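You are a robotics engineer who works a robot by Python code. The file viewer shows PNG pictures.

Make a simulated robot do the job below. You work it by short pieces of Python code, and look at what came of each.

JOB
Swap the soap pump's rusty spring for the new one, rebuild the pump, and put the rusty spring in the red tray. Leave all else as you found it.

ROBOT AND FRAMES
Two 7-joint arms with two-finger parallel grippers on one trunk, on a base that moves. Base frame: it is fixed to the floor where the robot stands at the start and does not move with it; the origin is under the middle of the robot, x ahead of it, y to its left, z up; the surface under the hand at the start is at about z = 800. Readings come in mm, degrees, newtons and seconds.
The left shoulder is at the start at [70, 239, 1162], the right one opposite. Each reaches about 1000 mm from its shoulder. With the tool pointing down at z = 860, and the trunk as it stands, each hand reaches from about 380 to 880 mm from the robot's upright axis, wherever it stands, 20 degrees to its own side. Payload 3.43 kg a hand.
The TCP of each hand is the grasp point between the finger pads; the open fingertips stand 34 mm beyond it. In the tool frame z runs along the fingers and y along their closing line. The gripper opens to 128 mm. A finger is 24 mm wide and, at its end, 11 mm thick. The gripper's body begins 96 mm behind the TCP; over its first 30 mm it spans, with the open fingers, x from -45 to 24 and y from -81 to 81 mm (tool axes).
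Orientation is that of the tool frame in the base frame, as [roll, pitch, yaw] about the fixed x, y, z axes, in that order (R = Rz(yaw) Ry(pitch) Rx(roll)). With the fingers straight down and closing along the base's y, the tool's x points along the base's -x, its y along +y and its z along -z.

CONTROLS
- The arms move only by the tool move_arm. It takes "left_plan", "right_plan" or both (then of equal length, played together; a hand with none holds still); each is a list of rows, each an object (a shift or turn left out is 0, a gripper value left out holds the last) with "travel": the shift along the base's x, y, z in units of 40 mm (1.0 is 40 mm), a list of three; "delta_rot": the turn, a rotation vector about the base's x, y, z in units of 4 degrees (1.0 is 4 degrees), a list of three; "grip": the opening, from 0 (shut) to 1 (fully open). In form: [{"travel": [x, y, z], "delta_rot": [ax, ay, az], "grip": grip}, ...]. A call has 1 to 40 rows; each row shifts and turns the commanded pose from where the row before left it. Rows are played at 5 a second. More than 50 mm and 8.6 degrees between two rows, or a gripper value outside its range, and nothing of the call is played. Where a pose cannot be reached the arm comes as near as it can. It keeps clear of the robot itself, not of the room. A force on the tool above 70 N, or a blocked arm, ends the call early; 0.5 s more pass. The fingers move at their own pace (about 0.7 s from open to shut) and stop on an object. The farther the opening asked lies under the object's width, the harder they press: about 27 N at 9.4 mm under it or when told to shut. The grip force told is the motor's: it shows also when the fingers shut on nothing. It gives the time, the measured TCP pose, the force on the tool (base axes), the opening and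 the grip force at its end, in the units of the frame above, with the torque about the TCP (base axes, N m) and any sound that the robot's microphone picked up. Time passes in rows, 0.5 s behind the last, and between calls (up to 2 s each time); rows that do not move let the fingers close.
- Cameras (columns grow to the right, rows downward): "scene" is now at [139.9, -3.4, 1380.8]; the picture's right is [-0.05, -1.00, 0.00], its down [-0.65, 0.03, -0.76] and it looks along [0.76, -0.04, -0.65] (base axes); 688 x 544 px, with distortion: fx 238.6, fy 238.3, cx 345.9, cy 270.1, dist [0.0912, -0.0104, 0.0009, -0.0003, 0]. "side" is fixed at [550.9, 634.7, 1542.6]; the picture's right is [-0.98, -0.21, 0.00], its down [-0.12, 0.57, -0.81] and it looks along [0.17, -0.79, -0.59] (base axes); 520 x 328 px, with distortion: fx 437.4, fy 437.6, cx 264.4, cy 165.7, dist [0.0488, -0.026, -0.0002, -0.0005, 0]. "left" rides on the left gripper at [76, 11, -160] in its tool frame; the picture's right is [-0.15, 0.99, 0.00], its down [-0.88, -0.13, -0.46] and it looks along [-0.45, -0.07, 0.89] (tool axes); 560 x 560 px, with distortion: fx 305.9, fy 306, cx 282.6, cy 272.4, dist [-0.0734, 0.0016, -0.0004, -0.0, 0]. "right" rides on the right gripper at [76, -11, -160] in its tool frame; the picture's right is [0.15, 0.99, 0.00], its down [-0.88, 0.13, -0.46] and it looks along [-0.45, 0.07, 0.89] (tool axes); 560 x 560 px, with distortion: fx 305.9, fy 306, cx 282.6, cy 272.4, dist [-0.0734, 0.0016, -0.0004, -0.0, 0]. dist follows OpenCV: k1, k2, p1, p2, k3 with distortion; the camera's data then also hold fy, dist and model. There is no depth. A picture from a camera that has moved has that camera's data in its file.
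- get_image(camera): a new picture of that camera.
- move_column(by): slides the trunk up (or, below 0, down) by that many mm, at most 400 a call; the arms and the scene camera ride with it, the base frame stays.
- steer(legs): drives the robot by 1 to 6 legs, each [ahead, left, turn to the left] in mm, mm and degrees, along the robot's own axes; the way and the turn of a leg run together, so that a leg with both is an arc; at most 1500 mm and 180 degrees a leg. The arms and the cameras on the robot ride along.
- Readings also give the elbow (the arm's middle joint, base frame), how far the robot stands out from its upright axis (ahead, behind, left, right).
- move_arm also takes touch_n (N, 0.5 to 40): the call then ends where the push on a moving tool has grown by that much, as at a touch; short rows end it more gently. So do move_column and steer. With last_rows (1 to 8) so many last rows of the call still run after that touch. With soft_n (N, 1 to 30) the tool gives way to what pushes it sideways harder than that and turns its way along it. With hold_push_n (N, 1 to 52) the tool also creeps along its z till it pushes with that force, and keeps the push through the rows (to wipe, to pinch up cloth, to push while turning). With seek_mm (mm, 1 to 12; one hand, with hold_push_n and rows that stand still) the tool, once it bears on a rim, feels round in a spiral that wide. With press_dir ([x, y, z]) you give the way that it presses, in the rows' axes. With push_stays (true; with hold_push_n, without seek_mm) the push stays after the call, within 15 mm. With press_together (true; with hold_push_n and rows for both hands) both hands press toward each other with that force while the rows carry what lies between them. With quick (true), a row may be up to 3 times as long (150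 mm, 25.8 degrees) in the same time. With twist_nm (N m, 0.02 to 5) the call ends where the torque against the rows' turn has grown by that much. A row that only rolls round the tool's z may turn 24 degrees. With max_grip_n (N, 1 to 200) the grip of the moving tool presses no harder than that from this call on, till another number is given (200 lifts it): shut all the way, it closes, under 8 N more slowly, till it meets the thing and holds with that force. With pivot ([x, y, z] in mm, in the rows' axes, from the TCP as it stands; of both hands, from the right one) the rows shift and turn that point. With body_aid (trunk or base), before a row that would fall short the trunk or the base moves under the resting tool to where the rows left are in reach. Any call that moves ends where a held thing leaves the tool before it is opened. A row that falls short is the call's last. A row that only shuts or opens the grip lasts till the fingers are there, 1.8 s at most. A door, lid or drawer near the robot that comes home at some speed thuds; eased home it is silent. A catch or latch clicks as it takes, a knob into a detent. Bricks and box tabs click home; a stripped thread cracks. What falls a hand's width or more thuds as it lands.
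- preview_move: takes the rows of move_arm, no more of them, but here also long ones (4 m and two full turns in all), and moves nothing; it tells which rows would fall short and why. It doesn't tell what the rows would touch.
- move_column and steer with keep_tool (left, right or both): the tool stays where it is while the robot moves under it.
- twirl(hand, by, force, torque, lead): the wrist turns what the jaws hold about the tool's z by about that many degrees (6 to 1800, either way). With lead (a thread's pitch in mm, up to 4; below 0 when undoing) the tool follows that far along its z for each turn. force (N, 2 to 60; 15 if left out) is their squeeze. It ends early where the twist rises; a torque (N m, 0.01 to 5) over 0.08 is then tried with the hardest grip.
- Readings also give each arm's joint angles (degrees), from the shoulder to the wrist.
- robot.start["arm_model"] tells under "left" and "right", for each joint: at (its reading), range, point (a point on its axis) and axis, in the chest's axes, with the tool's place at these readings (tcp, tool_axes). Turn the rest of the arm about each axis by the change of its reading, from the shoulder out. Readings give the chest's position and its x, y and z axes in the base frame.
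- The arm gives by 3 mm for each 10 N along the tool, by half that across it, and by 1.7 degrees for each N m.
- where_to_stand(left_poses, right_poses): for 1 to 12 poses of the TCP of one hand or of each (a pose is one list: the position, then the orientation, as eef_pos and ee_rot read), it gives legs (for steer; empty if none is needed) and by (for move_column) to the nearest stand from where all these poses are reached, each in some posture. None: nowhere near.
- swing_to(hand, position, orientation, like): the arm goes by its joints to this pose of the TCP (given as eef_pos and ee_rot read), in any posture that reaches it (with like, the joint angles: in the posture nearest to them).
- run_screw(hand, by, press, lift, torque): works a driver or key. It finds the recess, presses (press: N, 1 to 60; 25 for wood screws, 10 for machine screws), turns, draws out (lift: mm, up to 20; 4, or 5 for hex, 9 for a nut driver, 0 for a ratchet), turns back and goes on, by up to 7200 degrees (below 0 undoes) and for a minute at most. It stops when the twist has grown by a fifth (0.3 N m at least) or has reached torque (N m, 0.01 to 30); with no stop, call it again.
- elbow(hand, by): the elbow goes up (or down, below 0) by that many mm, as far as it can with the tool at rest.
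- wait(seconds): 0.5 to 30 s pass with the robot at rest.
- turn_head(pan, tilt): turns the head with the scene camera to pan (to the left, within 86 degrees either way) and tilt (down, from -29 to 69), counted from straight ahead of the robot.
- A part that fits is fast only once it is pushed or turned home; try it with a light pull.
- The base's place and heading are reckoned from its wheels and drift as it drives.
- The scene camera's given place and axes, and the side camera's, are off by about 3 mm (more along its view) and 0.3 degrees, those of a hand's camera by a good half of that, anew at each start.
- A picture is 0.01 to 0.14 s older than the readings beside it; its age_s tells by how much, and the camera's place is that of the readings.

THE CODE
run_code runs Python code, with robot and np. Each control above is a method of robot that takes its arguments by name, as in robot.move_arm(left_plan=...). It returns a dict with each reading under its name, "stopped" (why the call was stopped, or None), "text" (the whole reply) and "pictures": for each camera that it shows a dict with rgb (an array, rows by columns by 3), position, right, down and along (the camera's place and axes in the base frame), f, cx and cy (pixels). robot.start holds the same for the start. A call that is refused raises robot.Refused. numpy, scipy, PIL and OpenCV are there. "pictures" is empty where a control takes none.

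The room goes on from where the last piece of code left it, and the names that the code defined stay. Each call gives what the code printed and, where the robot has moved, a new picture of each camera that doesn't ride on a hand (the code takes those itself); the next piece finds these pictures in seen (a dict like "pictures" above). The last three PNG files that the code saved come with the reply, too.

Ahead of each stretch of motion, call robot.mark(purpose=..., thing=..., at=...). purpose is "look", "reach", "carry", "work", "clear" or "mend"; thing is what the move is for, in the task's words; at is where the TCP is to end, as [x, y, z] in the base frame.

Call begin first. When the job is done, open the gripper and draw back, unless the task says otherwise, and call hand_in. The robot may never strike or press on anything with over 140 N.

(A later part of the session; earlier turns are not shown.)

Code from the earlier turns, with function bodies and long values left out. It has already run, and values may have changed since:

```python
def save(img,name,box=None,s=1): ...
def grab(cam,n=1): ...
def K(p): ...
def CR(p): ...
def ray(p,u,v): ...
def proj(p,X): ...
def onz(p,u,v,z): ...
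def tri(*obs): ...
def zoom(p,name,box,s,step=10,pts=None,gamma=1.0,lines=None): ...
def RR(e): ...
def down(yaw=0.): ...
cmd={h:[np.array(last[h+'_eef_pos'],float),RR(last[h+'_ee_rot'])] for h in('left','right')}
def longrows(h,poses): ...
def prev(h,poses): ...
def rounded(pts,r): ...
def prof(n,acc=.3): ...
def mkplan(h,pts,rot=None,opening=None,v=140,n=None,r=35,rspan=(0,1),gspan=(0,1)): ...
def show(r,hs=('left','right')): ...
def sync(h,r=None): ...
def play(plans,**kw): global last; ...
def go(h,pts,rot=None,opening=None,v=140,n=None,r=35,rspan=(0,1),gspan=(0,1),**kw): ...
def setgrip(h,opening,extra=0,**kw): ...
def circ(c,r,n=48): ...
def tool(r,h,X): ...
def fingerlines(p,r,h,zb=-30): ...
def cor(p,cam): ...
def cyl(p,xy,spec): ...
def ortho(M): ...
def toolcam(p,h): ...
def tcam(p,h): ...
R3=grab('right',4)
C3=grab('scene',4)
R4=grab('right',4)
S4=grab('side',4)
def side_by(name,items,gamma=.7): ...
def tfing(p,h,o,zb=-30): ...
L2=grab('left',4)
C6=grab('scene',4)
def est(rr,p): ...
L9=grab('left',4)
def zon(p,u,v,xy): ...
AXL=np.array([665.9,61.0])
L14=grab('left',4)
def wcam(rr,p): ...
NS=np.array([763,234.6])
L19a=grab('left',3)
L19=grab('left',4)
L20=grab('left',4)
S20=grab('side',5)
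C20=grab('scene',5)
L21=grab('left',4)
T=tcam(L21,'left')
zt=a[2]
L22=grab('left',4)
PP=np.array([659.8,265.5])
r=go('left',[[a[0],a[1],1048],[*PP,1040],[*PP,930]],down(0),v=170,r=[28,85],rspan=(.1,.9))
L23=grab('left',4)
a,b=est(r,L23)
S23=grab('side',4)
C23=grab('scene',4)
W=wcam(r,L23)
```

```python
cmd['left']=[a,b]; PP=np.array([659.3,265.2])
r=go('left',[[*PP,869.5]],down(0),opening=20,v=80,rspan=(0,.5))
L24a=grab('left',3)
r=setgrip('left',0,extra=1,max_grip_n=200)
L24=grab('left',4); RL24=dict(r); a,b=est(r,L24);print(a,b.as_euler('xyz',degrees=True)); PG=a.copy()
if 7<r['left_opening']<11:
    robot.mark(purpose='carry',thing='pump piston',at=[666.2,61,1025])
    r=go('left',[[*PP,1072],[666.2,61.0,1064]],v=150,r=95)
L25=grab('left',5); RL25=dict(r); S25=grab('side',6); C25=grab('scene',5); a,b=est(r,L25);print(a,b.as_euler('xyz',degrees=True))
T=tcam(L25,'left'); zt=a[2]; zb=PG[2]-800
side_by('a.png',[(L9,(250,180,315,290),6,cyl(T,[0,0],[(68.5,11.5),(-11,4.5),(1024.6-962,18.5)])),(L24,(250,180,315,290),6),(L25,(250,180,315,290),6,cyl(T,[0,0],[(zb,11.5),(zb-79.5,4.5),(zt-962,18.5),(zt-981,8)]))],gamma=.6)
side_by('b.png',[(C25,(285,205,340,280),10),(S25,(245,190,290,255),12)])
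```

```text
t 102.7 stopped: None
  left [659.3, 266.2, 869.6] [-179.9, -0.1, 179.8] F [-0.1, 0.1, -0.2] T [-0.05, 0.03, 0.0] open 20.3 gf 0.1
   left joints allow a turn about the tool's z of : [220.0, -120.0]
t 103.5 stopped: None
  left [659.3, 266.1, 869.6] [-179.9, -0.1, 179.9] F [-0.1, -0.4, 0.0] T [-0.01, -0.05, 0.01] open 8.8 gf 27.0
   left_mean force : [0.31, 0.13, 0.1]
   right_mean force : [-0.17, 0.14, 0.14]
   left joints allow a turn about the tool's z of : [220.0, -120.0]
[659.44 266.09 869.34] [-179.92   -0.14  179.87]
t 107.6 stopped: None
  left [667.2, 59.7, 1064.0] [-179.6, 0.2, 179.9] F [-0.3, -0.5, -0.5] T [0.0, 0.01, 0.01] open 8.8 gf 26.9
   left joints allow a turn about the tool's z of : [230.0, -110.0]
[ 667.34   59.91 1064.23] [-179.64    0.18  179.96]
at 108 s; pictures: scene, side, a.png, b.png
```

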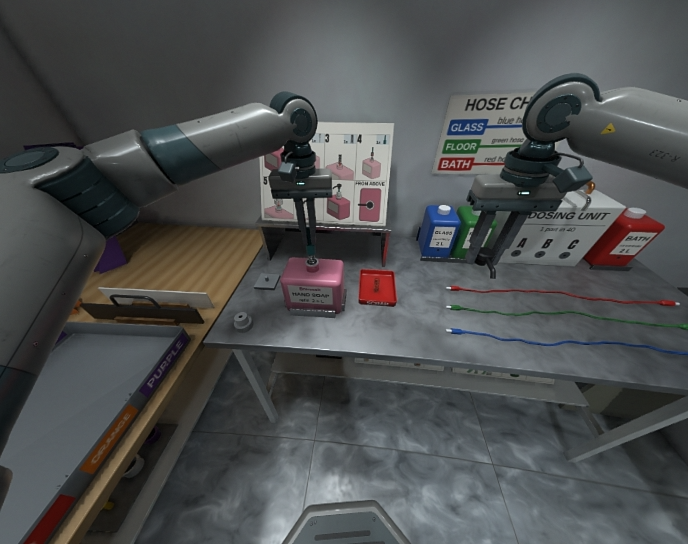

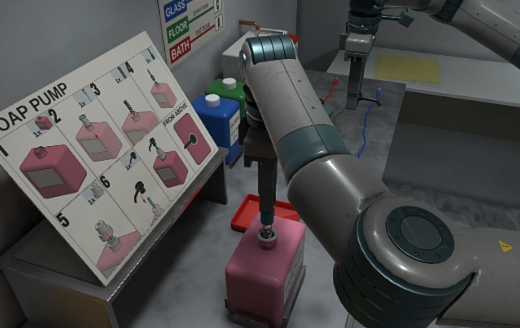

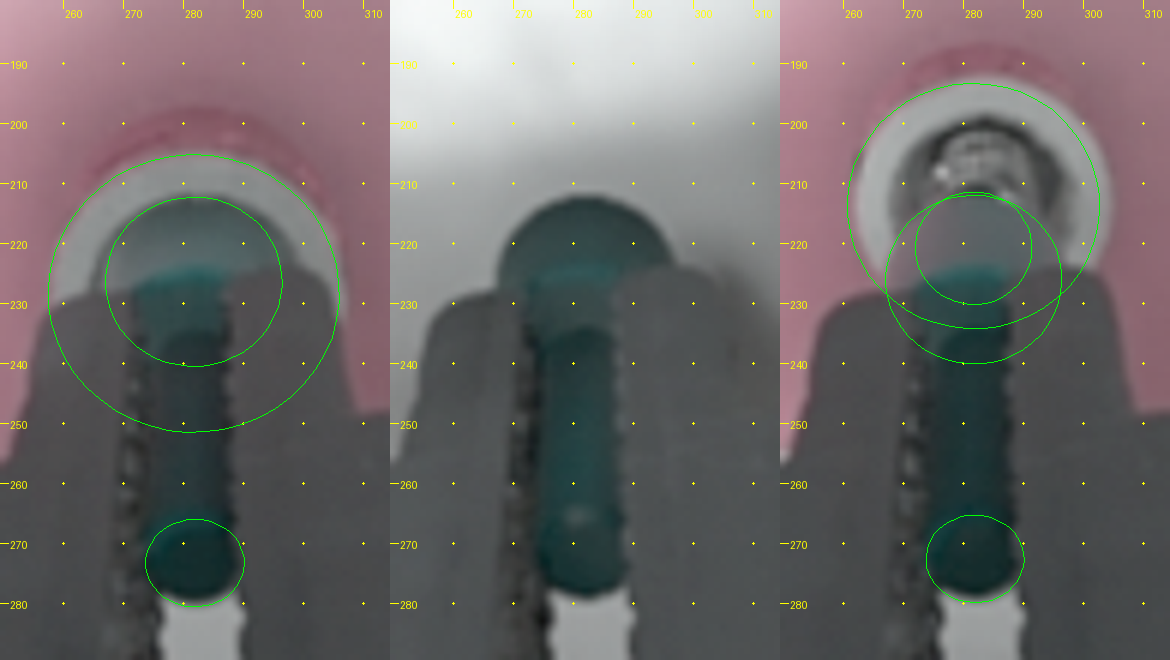

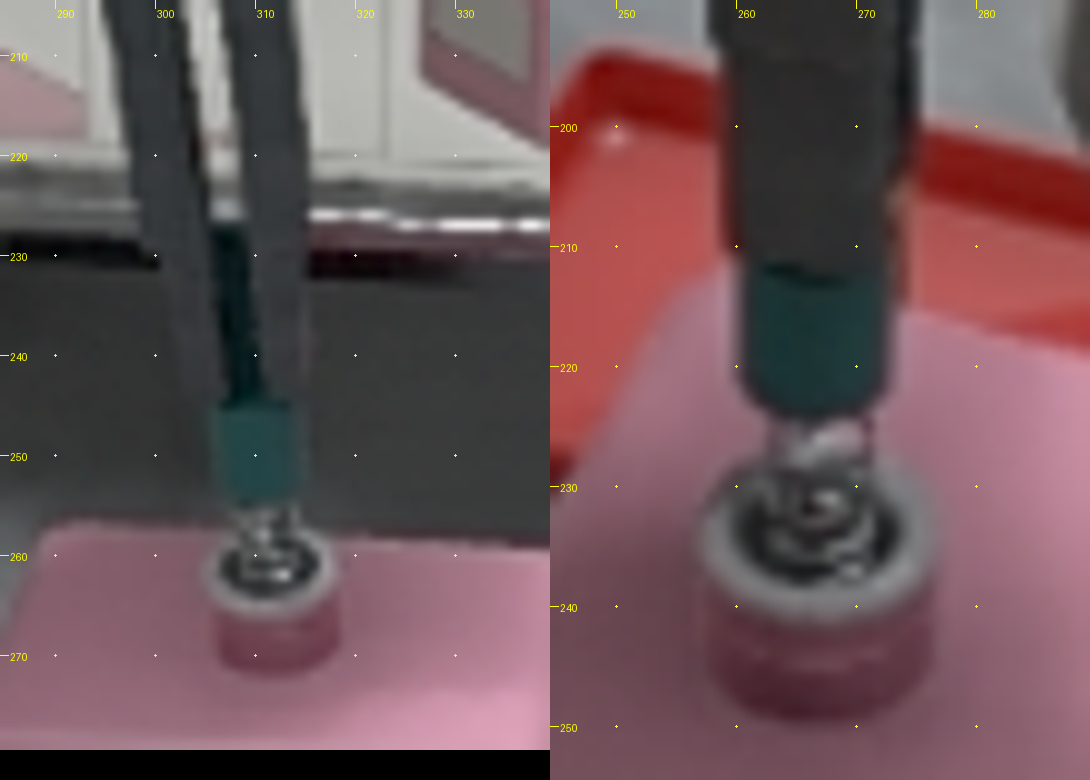

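```python
X=a+b.apply(onz(T,283.0,212.7,a[2]-962)); print('flange',X)
cmd['left']=[a,b]; tgt=X[:2]+[0.2,0]
r=go('left',[[*tgt,1055],[*tgt,1022]],down(0),n=13,r=4,rspan=(0,.25),touch_n=2.5)
L26=grab('left',5); RL26=dict(r); S26=grab('side',6); a,b=est(r,L26);print(a,b.as_euler('xyz',degrees=True))
T=tcam(L26,'left'); zt=a[2]
side_by('a.png',[(L9,(250,180,315,290),6),(L26,(250,180,315,290),6,cyl(T,[0,0],[(zb-79.5,4.5),(zt-962,18.5)])),(S26,(245,190,290,255),9)],gamma=.6)
```

```text
flange [666.28  60.58 961.99]
t 110.6 stopped: stopped in row 12 (left hand): the force on the tool changed by as much as was asked; the commanded pose now lies on the row's line, as far along as the tool got
  left [665.9, 61.0, 1025.4] [179.9, 0.2, 179.9] F [-1.6, 0.4, 0.1] T [-0.02, -0.01, -0.01] open 8.8 gf 27.2
   left joints allow a turn about the tool's z of : [230.0, -110.0]
   stopped in row 12 (left hand) : the force on the tool changed by as much as was asked; the commanded pose now lies on the row's line, as far along as the tool got
[ 665.56   60.49 1025.86] [179.82   0.09 179.85]
at 111 s; pictures: scene, side, a.png
```

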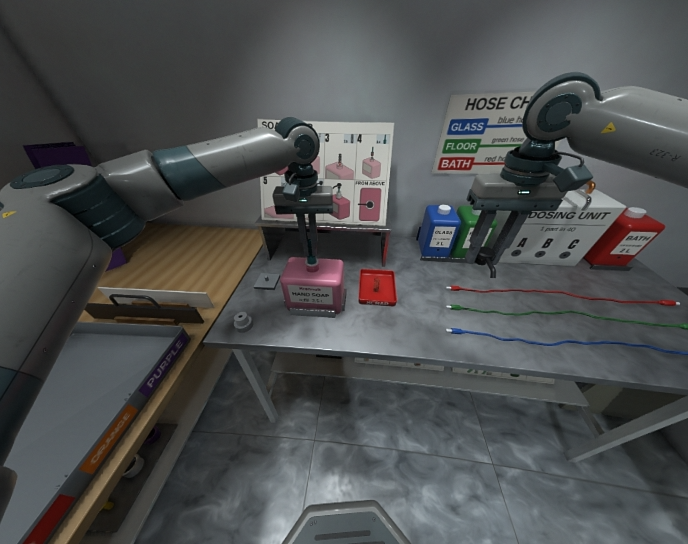

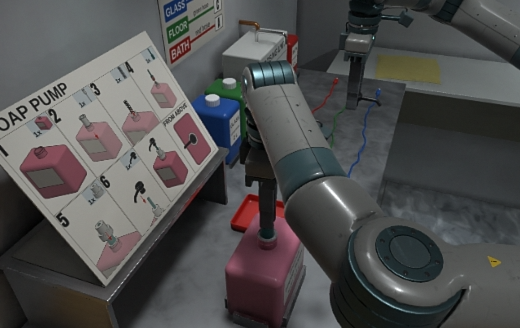

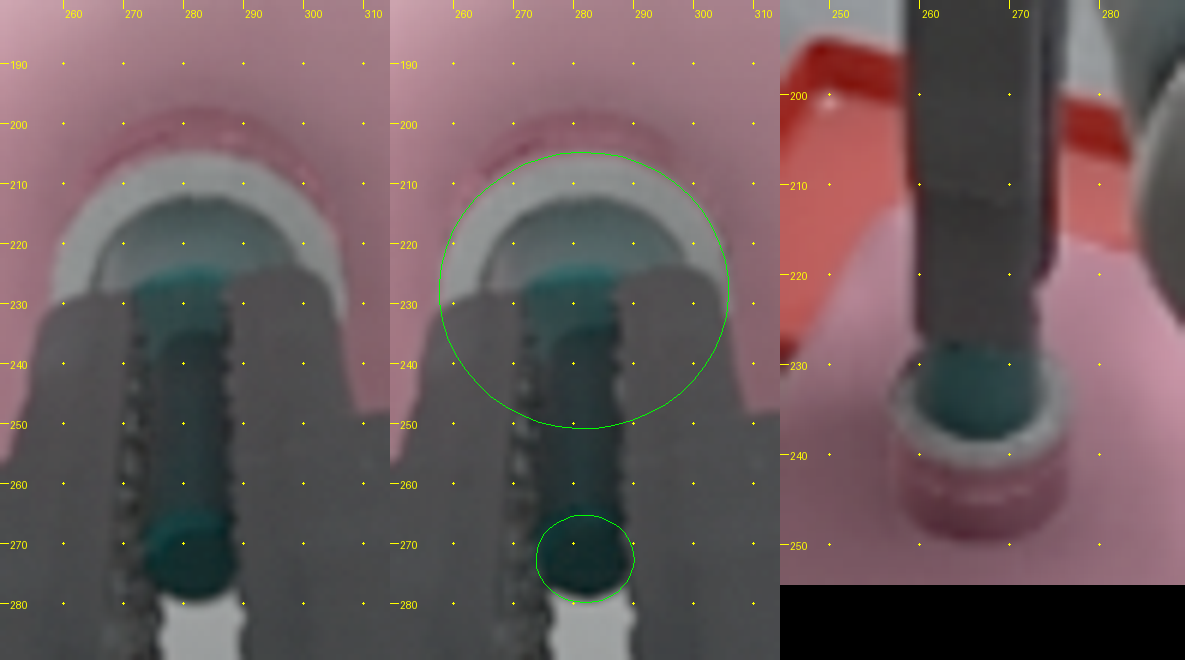

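```python
robot.mark(purpose='clear',thing='pump piston',at=[666,61,1090])
r=setgrip('left',28)
L27=grab('left',4); a,b=est(r,L27); cmd['left']=[a,b]
CP=np.array([582.5,263.7])
robot.mark(purpose='reach',thing='pump collar',at=[*CP,837])
r=go('left',[[a[0],a[1],1102],[*CP,1075],[*CP,900]],down(0),opening=62,v=170,r=[28,110],rspan=(.1,.9),gspan=(0.25,.8))
L28=grab('left',4); RL28=dict(r); a,b=est(r,L28);print(a,b.as_euler('xyz',degrees=True)); S28=grab('side',4); C28=grab('scene',4)
W=wcam(r,L28)
side_by('a.png',[(L27,(245,180,325,290),6),(L28,(235,170,335,280),6,cyl(W,CP,[(817.5,23),(843.5,15.7),(843.5,5.2)]))],gamma=.7)
side_by('b.png',[(C28,(285,225,340,290),10),(S28,(235,195,305,265),7.5)])
```

```text
t 111.4 stopped: None
  left [665.5, 61.2, 1026.5] [179.9, 0.2, 179.9] F [-0.2, -0.5, -0.3] T [-0.02, -0.02, 0.0] open 27.9 gf 0.0
   left_mean force : [0.27, -0.19, 0.01]
   right_mean force : [0.19, -0.16, -0.24]
   left joints allow a turn about the tool's z of : [230.0, -110.0]
t 115.4 stopped: None
  left [583.7, 266.1, 899.3] [179.9, -0.4, 180.0] F [-0.7, -0.3, 0.7] T [-0.01, 0.01, 0.0] open 61.4 gf 0.1
   left joints allow a turn about the tool's z of : [230.0, -110.0]
[583.36 265.83 899.86] [ 179.89   -0.38 -180.  ]
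at 115 s; pictures: scene, side, a.png, b.png
```

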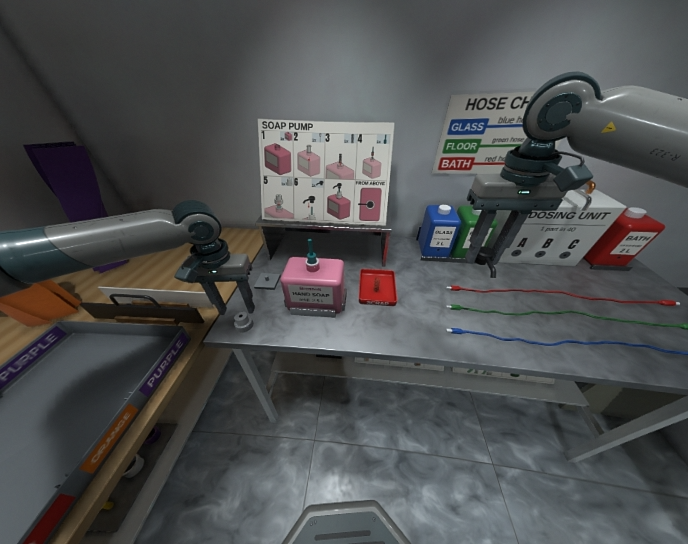

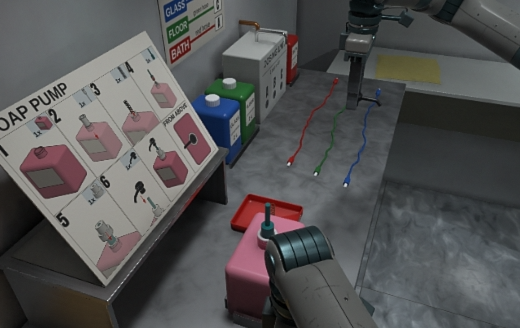

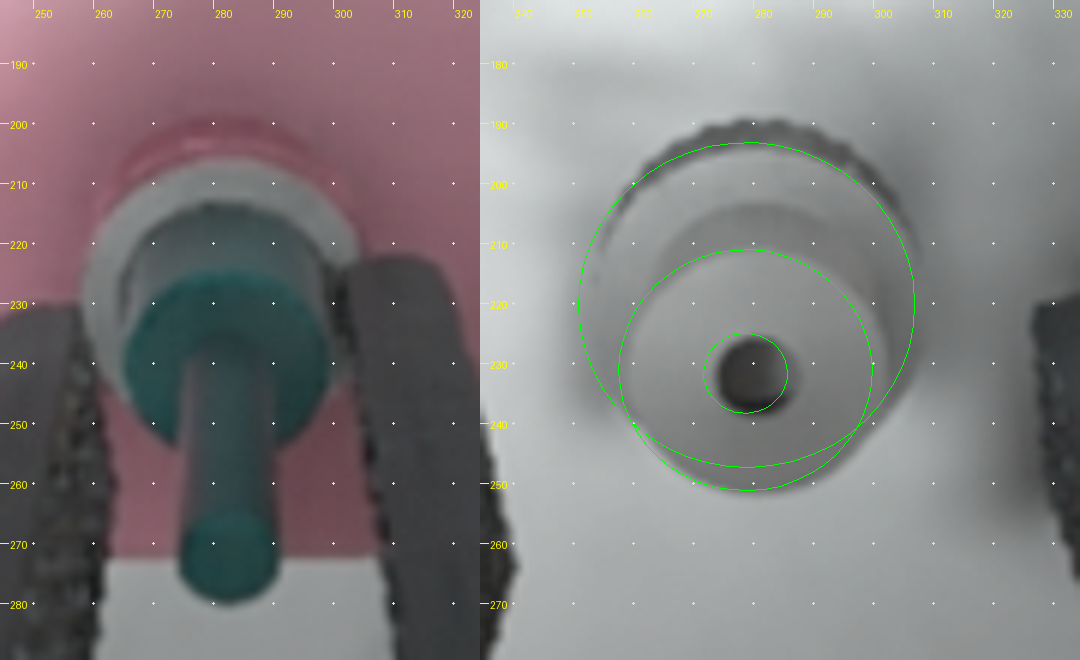

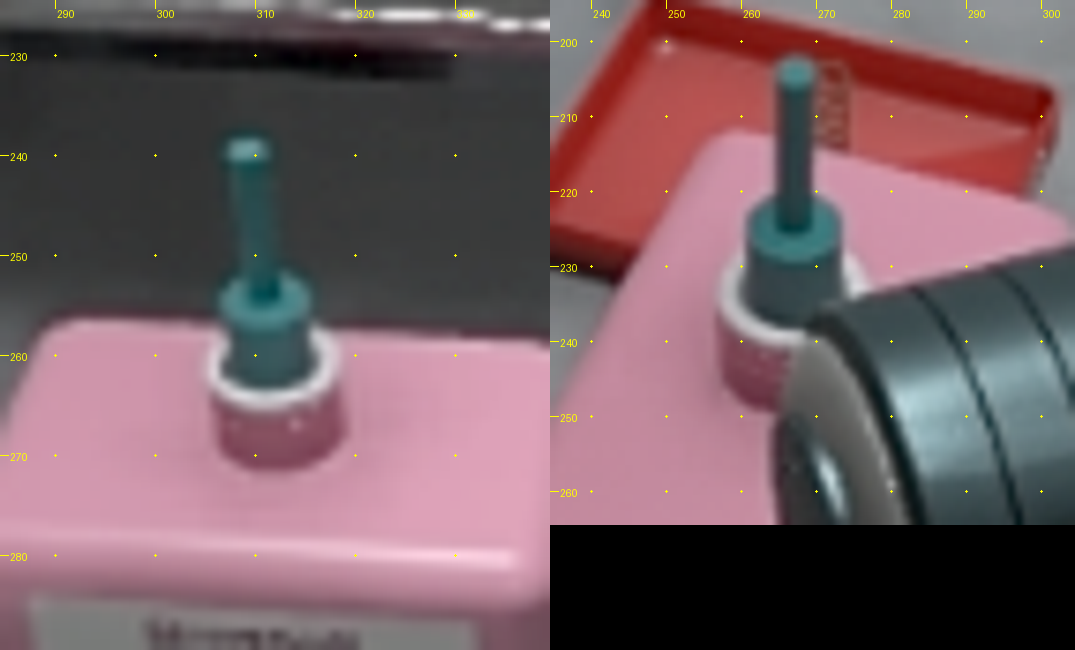

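```python
X=onz(W,280.8,232.2,843.5);print(X); CP=X[:2]
cmd['left']=[a,b]
r=go('left',[[*CP,837.5]],down(0),opening=56,v=80,rspan=(0,.5))
L29a=grab('left',3)
r=setgrip('left',0,extra=1)
L29=grab('left',4); RL29=dict(r); a,b=est(r,L29);print(a,b.as_euler('xyz',degrees=True)); CG=a.copy()
if 43<r['left_opening']<48:
    robot.mark(purpose='carry',thing='pump collar',at=[666.1,60.8,993])
    r=go('left',[[*CP,1100],[666.1,60.8,1090]],v=160,r=120)
L30=grab('left',5); RL30=dict(r); S30=grab('side',6); C30=grab('scene',5); a,b=est(r,L30);print(a,b.as_euler('xyz',degrees=True))
T=tcam(L30,'left'); zt=a[2]; zc=CG[2]-843.5
side_by('a.png',[(L29,(240,175,325,305),6.5),(L30,(240,175,325,305),6.5,cyl(T,[0,0],[(zc,5.2),(zc,15.7),(zt-962,18.5),(zt-985,11.5)]))],gamma=.6)
side_by('b.png',[(C30,(285,205,340,280),10),(S30,(240,165,295,255),9)])
```

```text
[583.04 265.16 843.5 ]
t 117.1 stopped: None
  left [583.2, 265.6, 836.5] [-179.9, 0.2, -179.9] F [0.4, -0.3, 0.8] T [0.02, 0.0, -0.02] open 57.3 gf 0.2
   left joints allow a turn about the tool's z of : [230.0, -110.0]
t 118.0 stopped: None
  left [583.1, 266.1, 836.7] [-179.9, 0.1, -179.9] F [0.4, -0.2, -0.3] T [-0.01, -0.02, 0.03] open 45.4 gf 27.2
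   left_mean force : [-0.05, -0.51, -0.04]
   right_mean force : [-0.31, -0.05, -0.27]
   left joints allow a turn about the tool's z of : [230.0, -110.0]
[583.56 264.63 837.33] [-179.95    0.08 -179.9 ]
t 123.0 stopped: None
  left [664.9, 60.6, 1090.8] [-179.9, 0.1, -180.0] F [0.0, -0.4, -0.1] T [-0.04, 0.02, 0.01] open 45.4 gf 27.0
   left joints allow a turn about the tool's z of : [230.0, -110.0]
[ 665.56   60.88 1091.03] [-179.99    0.09 -179.98]
at 123 s; pictures: scene, side, a.png, b.png
```

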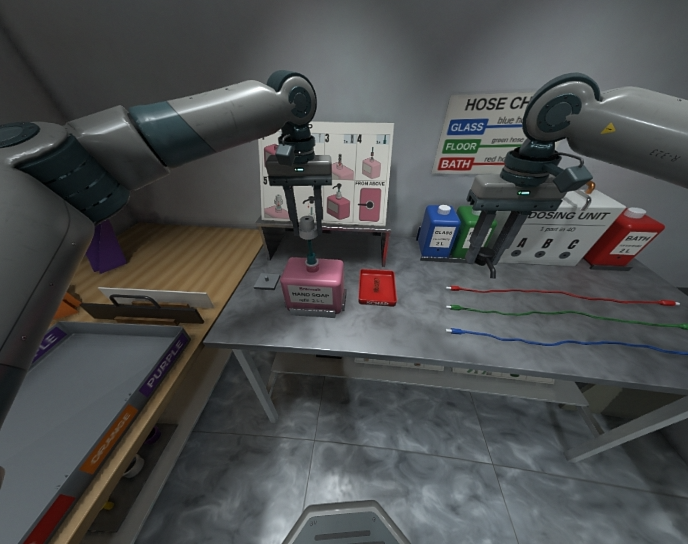

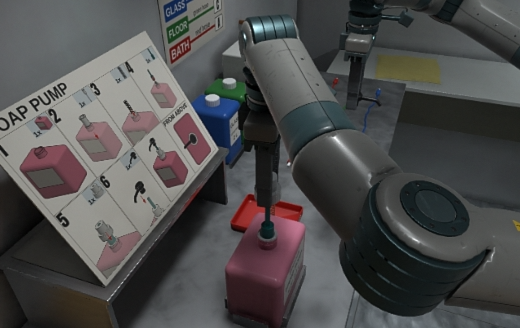

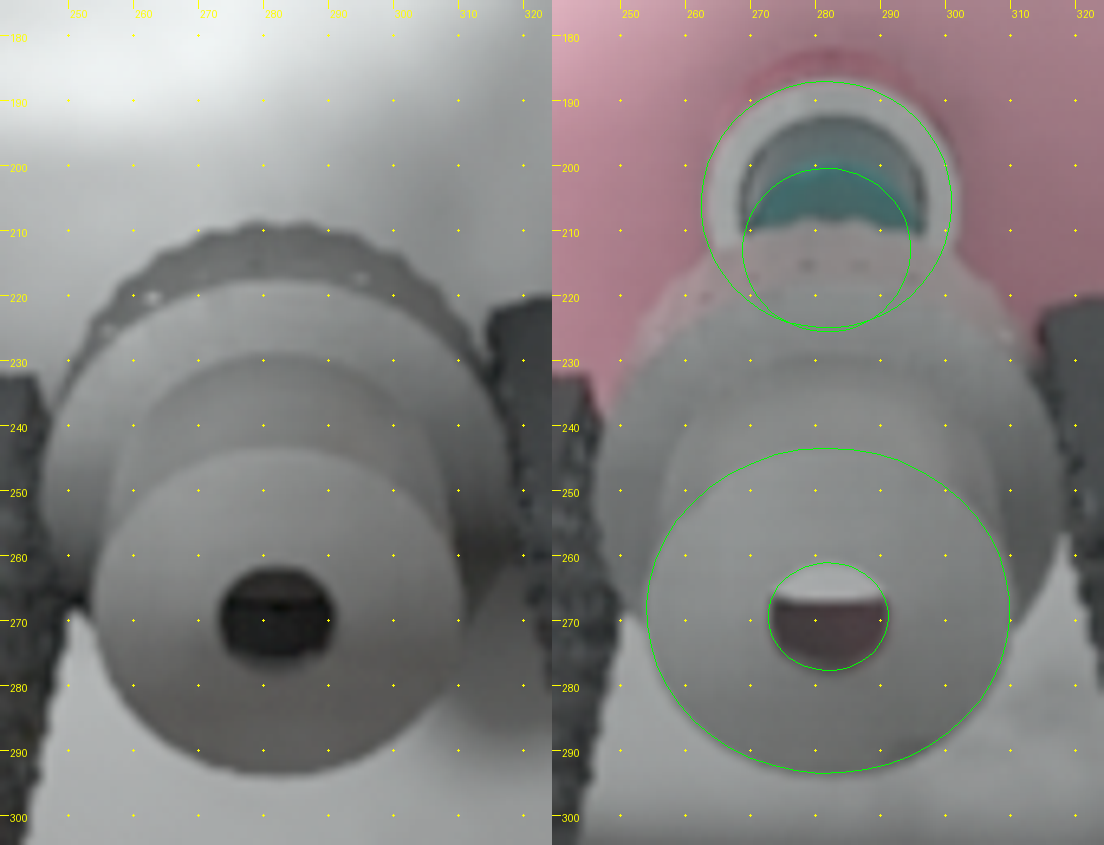

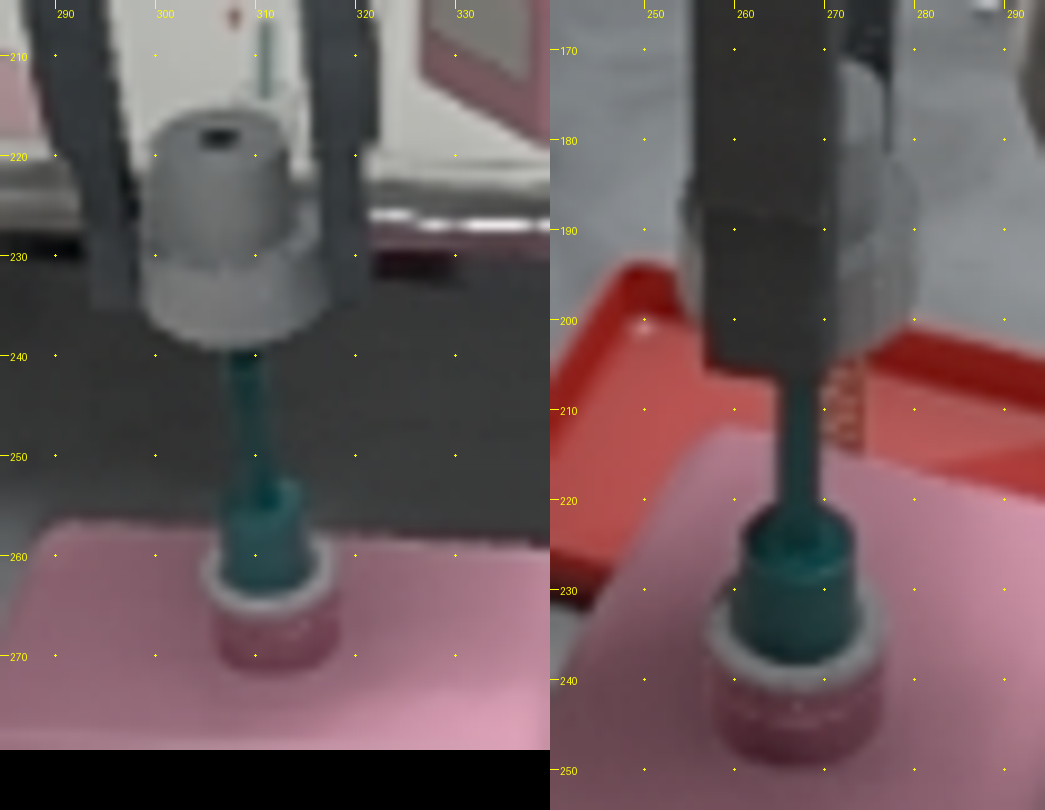

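```python
cmd['left']=[a,b]; tgt=np.array([665.8,61.2])
r=go('left',[[*tgt,1075],[*tgt,985]],down(0),n=20,r=8,rspan=(0,.25),touch_n=3)
L31=grab('left',5); RL31=dict(r); S31=grab('side',6); C31=grab('scene',5); a,b=est(r,L31);print(a,b.as_euler('xyz',degrees=True))
side_by('a.png',[(L2,(235,195,330,335),5.5),(L31,(235,195,330,335),5.5)],gamma=.6)
side_by('b.png',[(C6,(285,215,340,290),10),(C31,(285,215,340,290),10)])
```

```text
t 128.2 stopped: stopped in row 18 (left hand): the force on the tool changed by as much as was asked; the commanded pose now lies on the row's line, as far along as the tool got
  left [666.4, 61.8, 993.0] [-179.9, 0.1, -179.9] F [-1.2, -0.2, -0.2] T [-0.07, -0.01, 0.01] open 45.4 gf 26.7
   left joints allow a turn about the tool's z of : [230.0, -110.0]
   stopped in row 18 (left hand) : the force on the tool changed by as much as was asked; the commanded pose now lies on the row's line, as far along as the tool got
[666.16  61.43 993.13] [-179.96    0.08 -179.92]
at 128 s; pictures: scene, side, a.png, b.png
```

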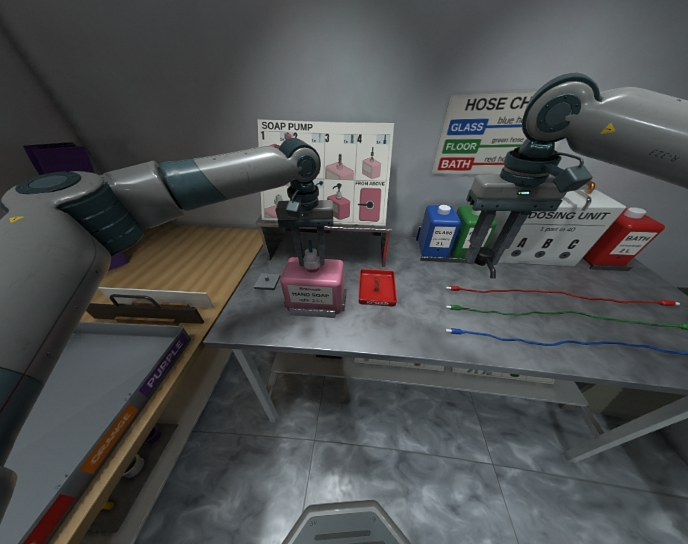

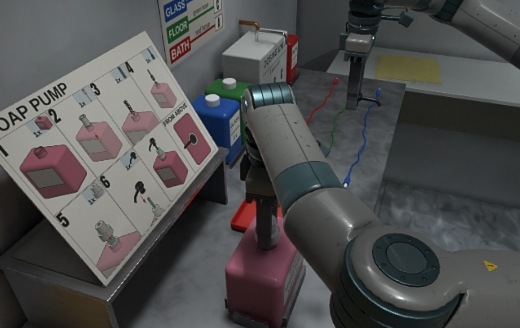

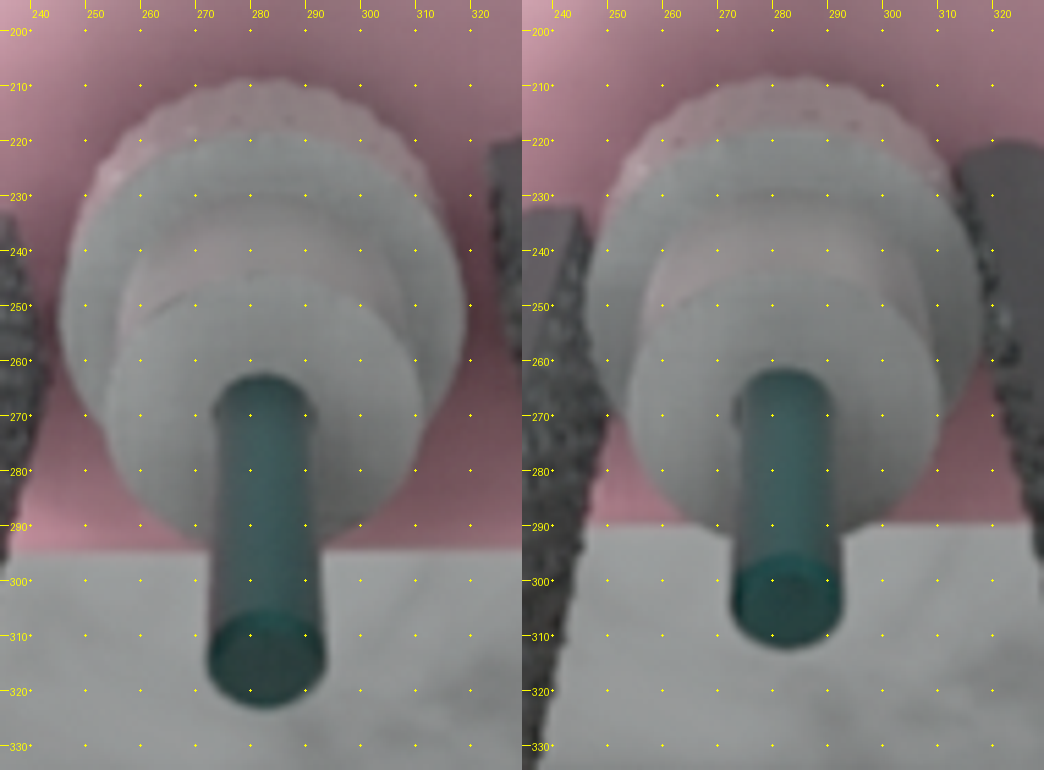

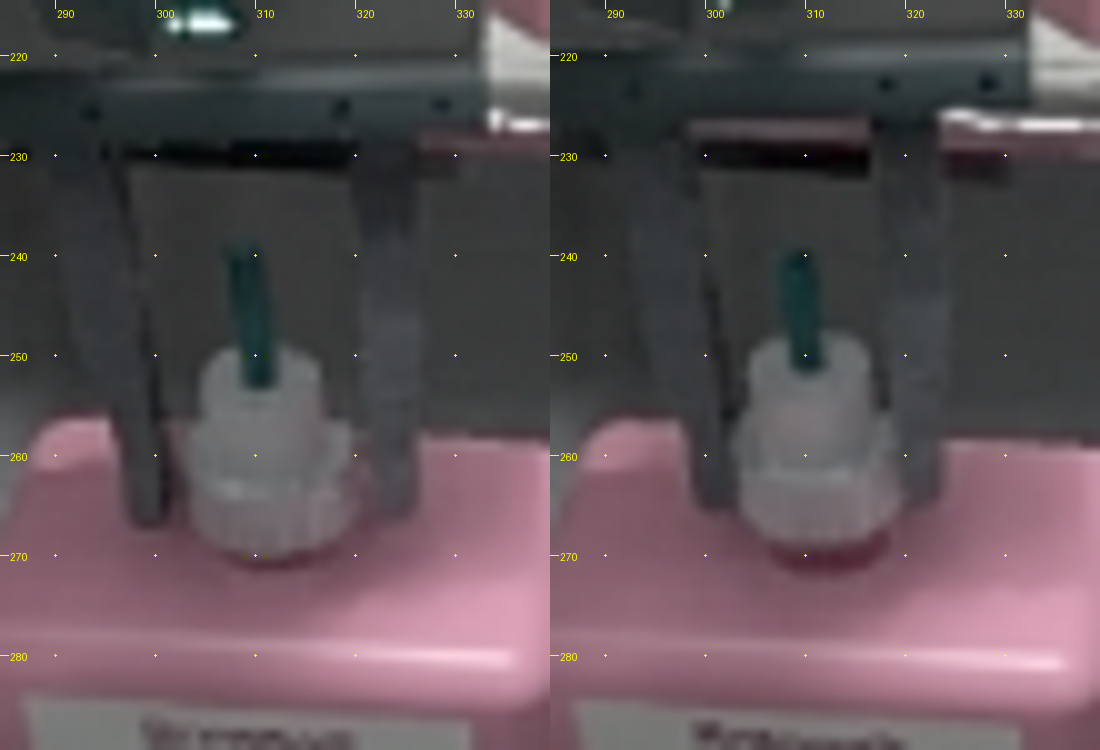

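```python
robot.mark(purpose='work',thing='pump collar',at=[666.1,61.2,986])
r=robot.twirl(hand='left',by=900,force=20,torque=0.5,lead=3.5); last=r
show(r,['left'])
L32=grab('left',5); RL32=dict(r); S32=grab('side',6); C32=grab('scene',5); a,b=est(r,L32);print(a,b.as_euler('xyz',degrees=True))
T=tcam(L32,'left'); zt=a[2]
side_by('a.png',[(L2,(235,195,330,335),5.5,cyl(T,[0,0],[(984.4-1035.5,4.5),(984.4-992,15.7),(984.4-966,23)])),(L32,(235,195,330,335),5.5,cyl(T,[0,0],[(zt-1035.5,4.5),(zt-992,15.7),(zt-966,23)]))],gamma=.6)
side_by('b.png',[(S4,(240,190,295,260),10),(S32,(240,190,295,260),10)])
```

```text
t 158.9 stopped: the twist at the wrist rose to the torque asked for
  left [666.7, 60.3, 986.1] [179.7, 0.3, 138.5] F [0.1, -0.4, -0.2] T [-0.01, -0.01, -0.01] open 68.8 gf 0.0
   left_mean force : [0.29, -0.04, 0.02]
   right_mean force : [-0.6, -0.17, -0.48]
   fingers rolled : 579.0
   strokes : 6
[666.75  60.26 986.56] [179.68   0.26 138.48]
at 159 s; pictures: scene, side, a.png, b.png
```

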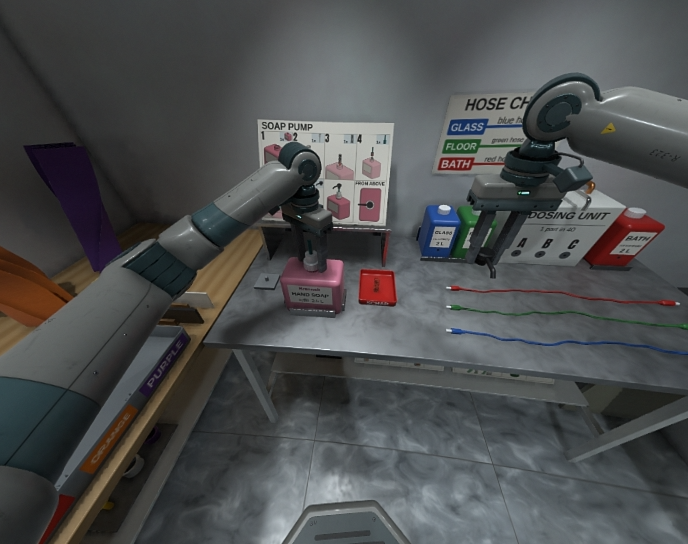

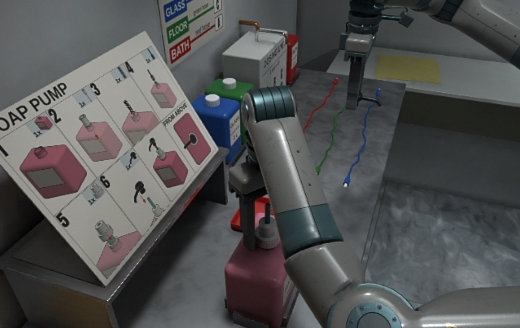

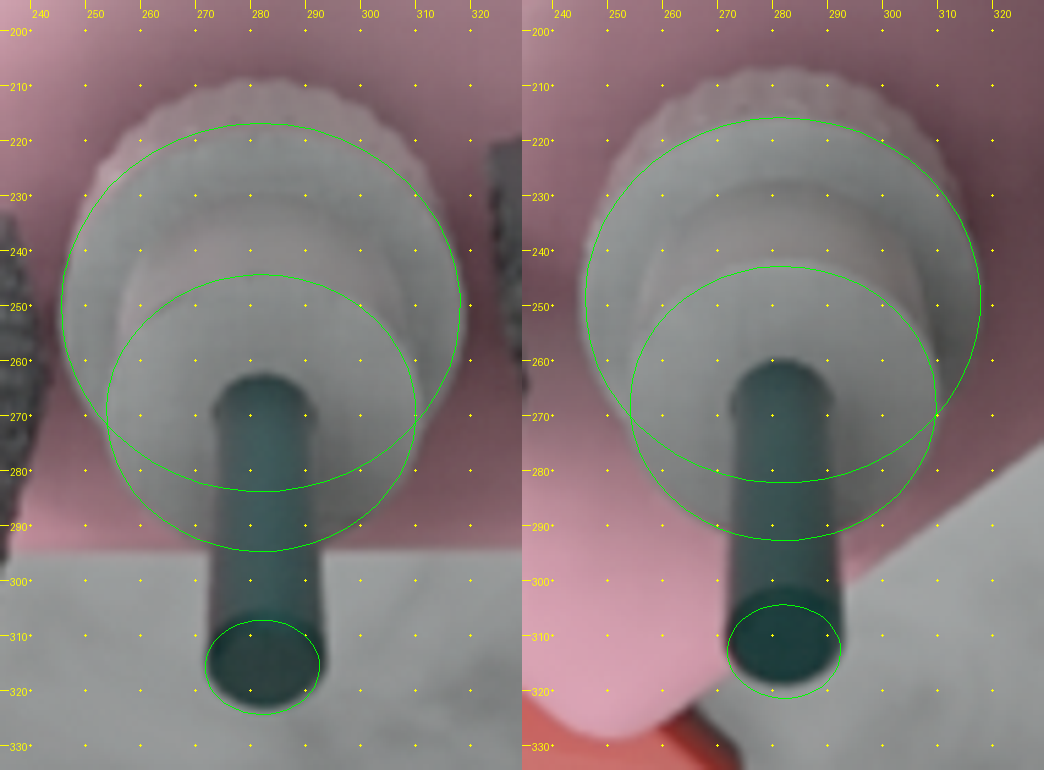

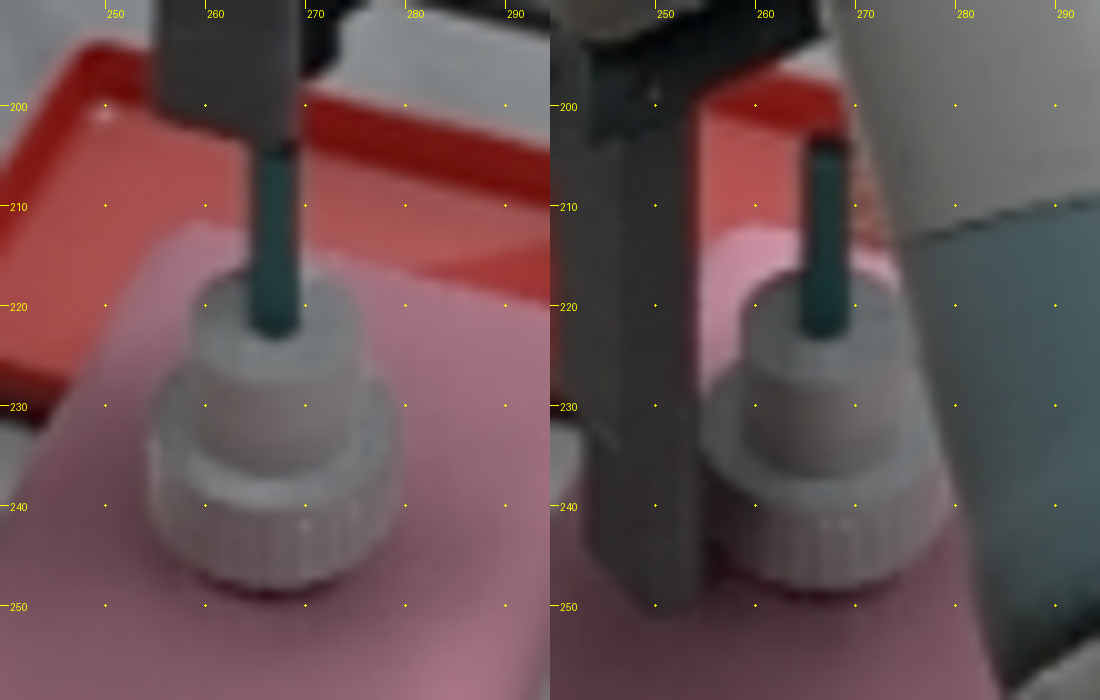

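```python
cmd['left']=[a,b]
print(cmd['right'],last['right_eef_pos'],last['right_ee_rot'])
robot.mark(purpose='carry',thing='pump head',at=[668.7,60.8,1059])
pl=mkplan('left',[[a[0],a[1],1115],[510,310,1115]],down(0),n=20,r=40,rspan=(.25,1))
pr=mkplan('right',[[668.7,60.8,1094]],n=17)
pr=([{} for _ in range(3)]+pr[0],pr[1])
pr[0][:3]=[{'travel':[0,0,0]}]*3
t=robot.preview_move(left_plan=pl[0],right_plan=pr[0])['text'];print(t)
if 'every row' in t:
    r=play({'left':pl,'right':pr})
    R33=grab('right',5); RR33=dict(r); S33=grab('side',6); C33=grab('scene',5)
    print(R33['position'],R4['position'],R3['position'])
    side_by('a.png',[(R4,(240,130,330,290),6),(R33,(240,130,330,290),6)],gamma=.6)
    side_by('b.png',[(S4,(245,170,310,255),9),(S33,(245,170,310,255),9)])
```

```text
[array([ 540., -320., 1085.]), Rotation.from_matrix(array([[-0.99,  0.13,  0.  ],
                            [ 0.13,  0.99,  0.  ],
                            [ 0.  ,  0.  , -1.  ]]))] [540.5, -321.2, 1085.4] [-179.9, -0.1, 172.2]
every row is in reach
t 164.3 stopped: None
  left [509.8, 310.5, 1114.2] [-179.8, 0.2, -179.8] F [0.2, 0.5, 0.2] T [-0.01, 0.04, 0.02] open 68.8 gf 0.2
  right [667.8, 60.3, 1092.7] [-179.9, -0.1, 172.5] F [-0.4, 0.6, -0.3] T [0.0, -0.04, -0.01] open 34.7 gf 26.7
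   left joints allow a turn about the tool's z of : [230.0, -110.0]
   right joints allow a turn about the tool's z of : [290.0, -60.0]
[ 592.3   59.7 1252.4] [ 591.8   59.5 1252.7] [ 592.7   60.2 1218.5]
at 164 s; pictures: scene, side, a.png, b.png
```

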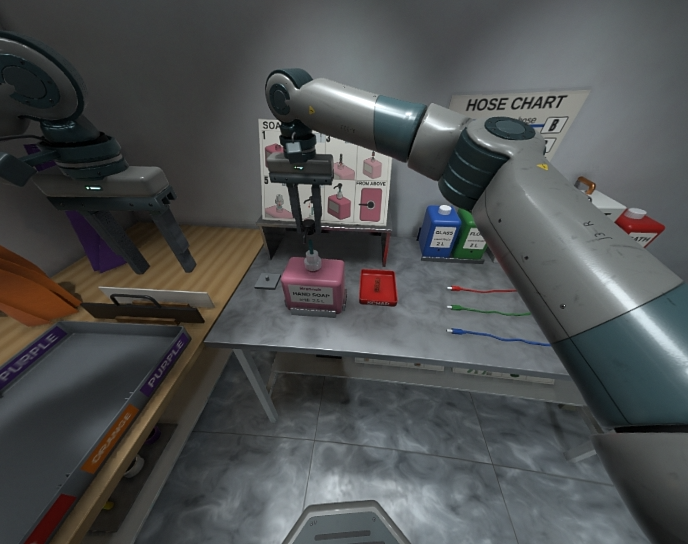

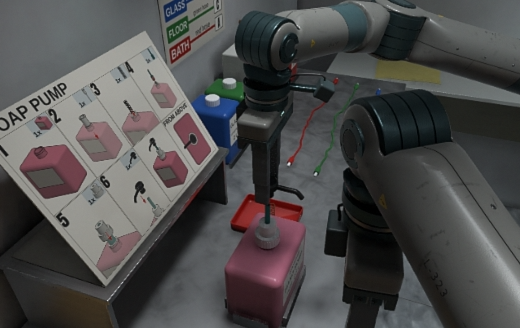

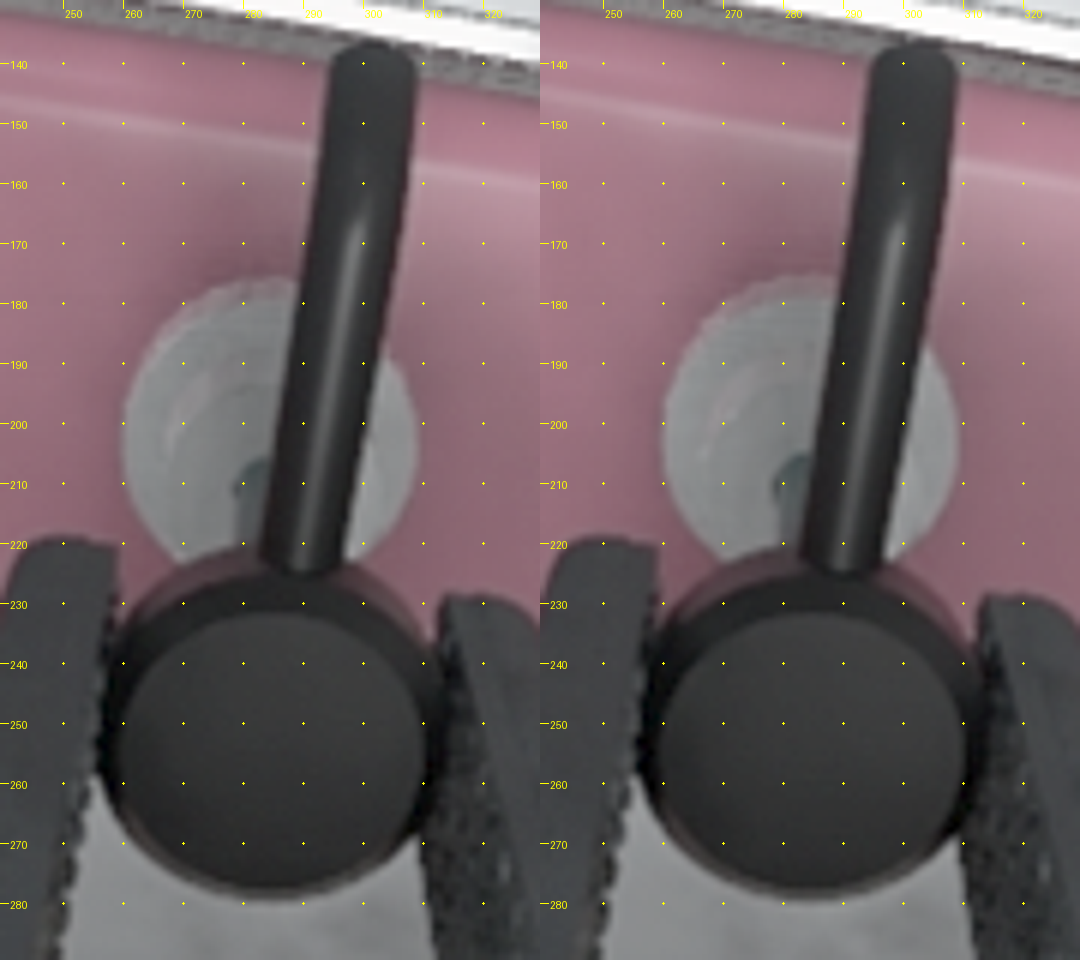

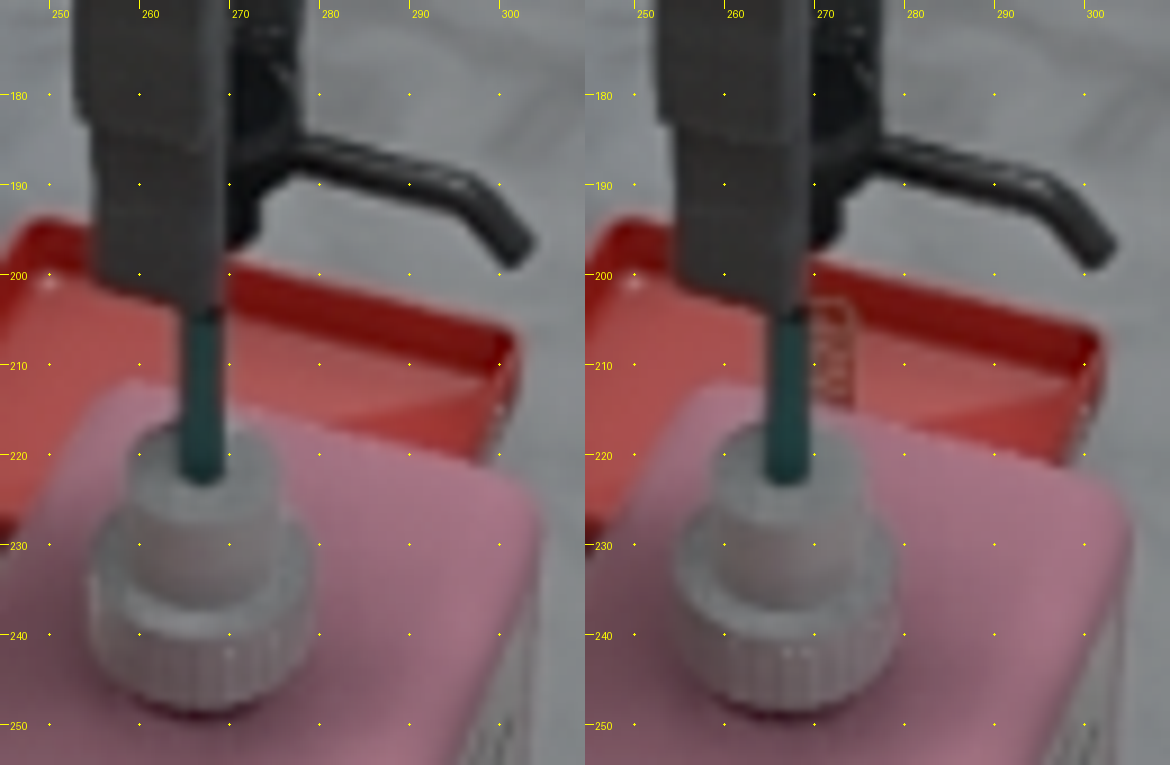

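```python
r=go('right',[[668.6,60.8,1057]],n=11,touch_n=4)
R34=grab('right',5); RR34=dict(r); S34=grab('side',6); C34=grab('scene',5)
side_by('a.png',[(R3,(240,130,330,290),6),(R34,(240,130,330,290),6)],gamma=.6)
side_by('b.png',[(C3,(288,215,335,280),12),(C34,(288,215,335,280),12)])
```

```text
t 167.1 stopped: stopped in row 11 (right hand): the force on the tool changed by as much as was asked; the commanded pose now lies on the row's line, as far along as the tool got
  right [667.3, 59.8, 1059.1] [180.0, 0.0, 172.4] F [-0.4, 2.0, -0.2] T [0.1, -0.01, 0.0] open 34.7 gf 26.6
   right joints allow a turn about the tool's z of : [300.0, -60.0]
   heard : snap
   stopped in row 11 (right hand) : the force on the tool changed by as much as was asked; the commanded pose now lies on the row's line, as far along as the tool got
at 167 s; pictures: scene, side, a.png, b.png
```

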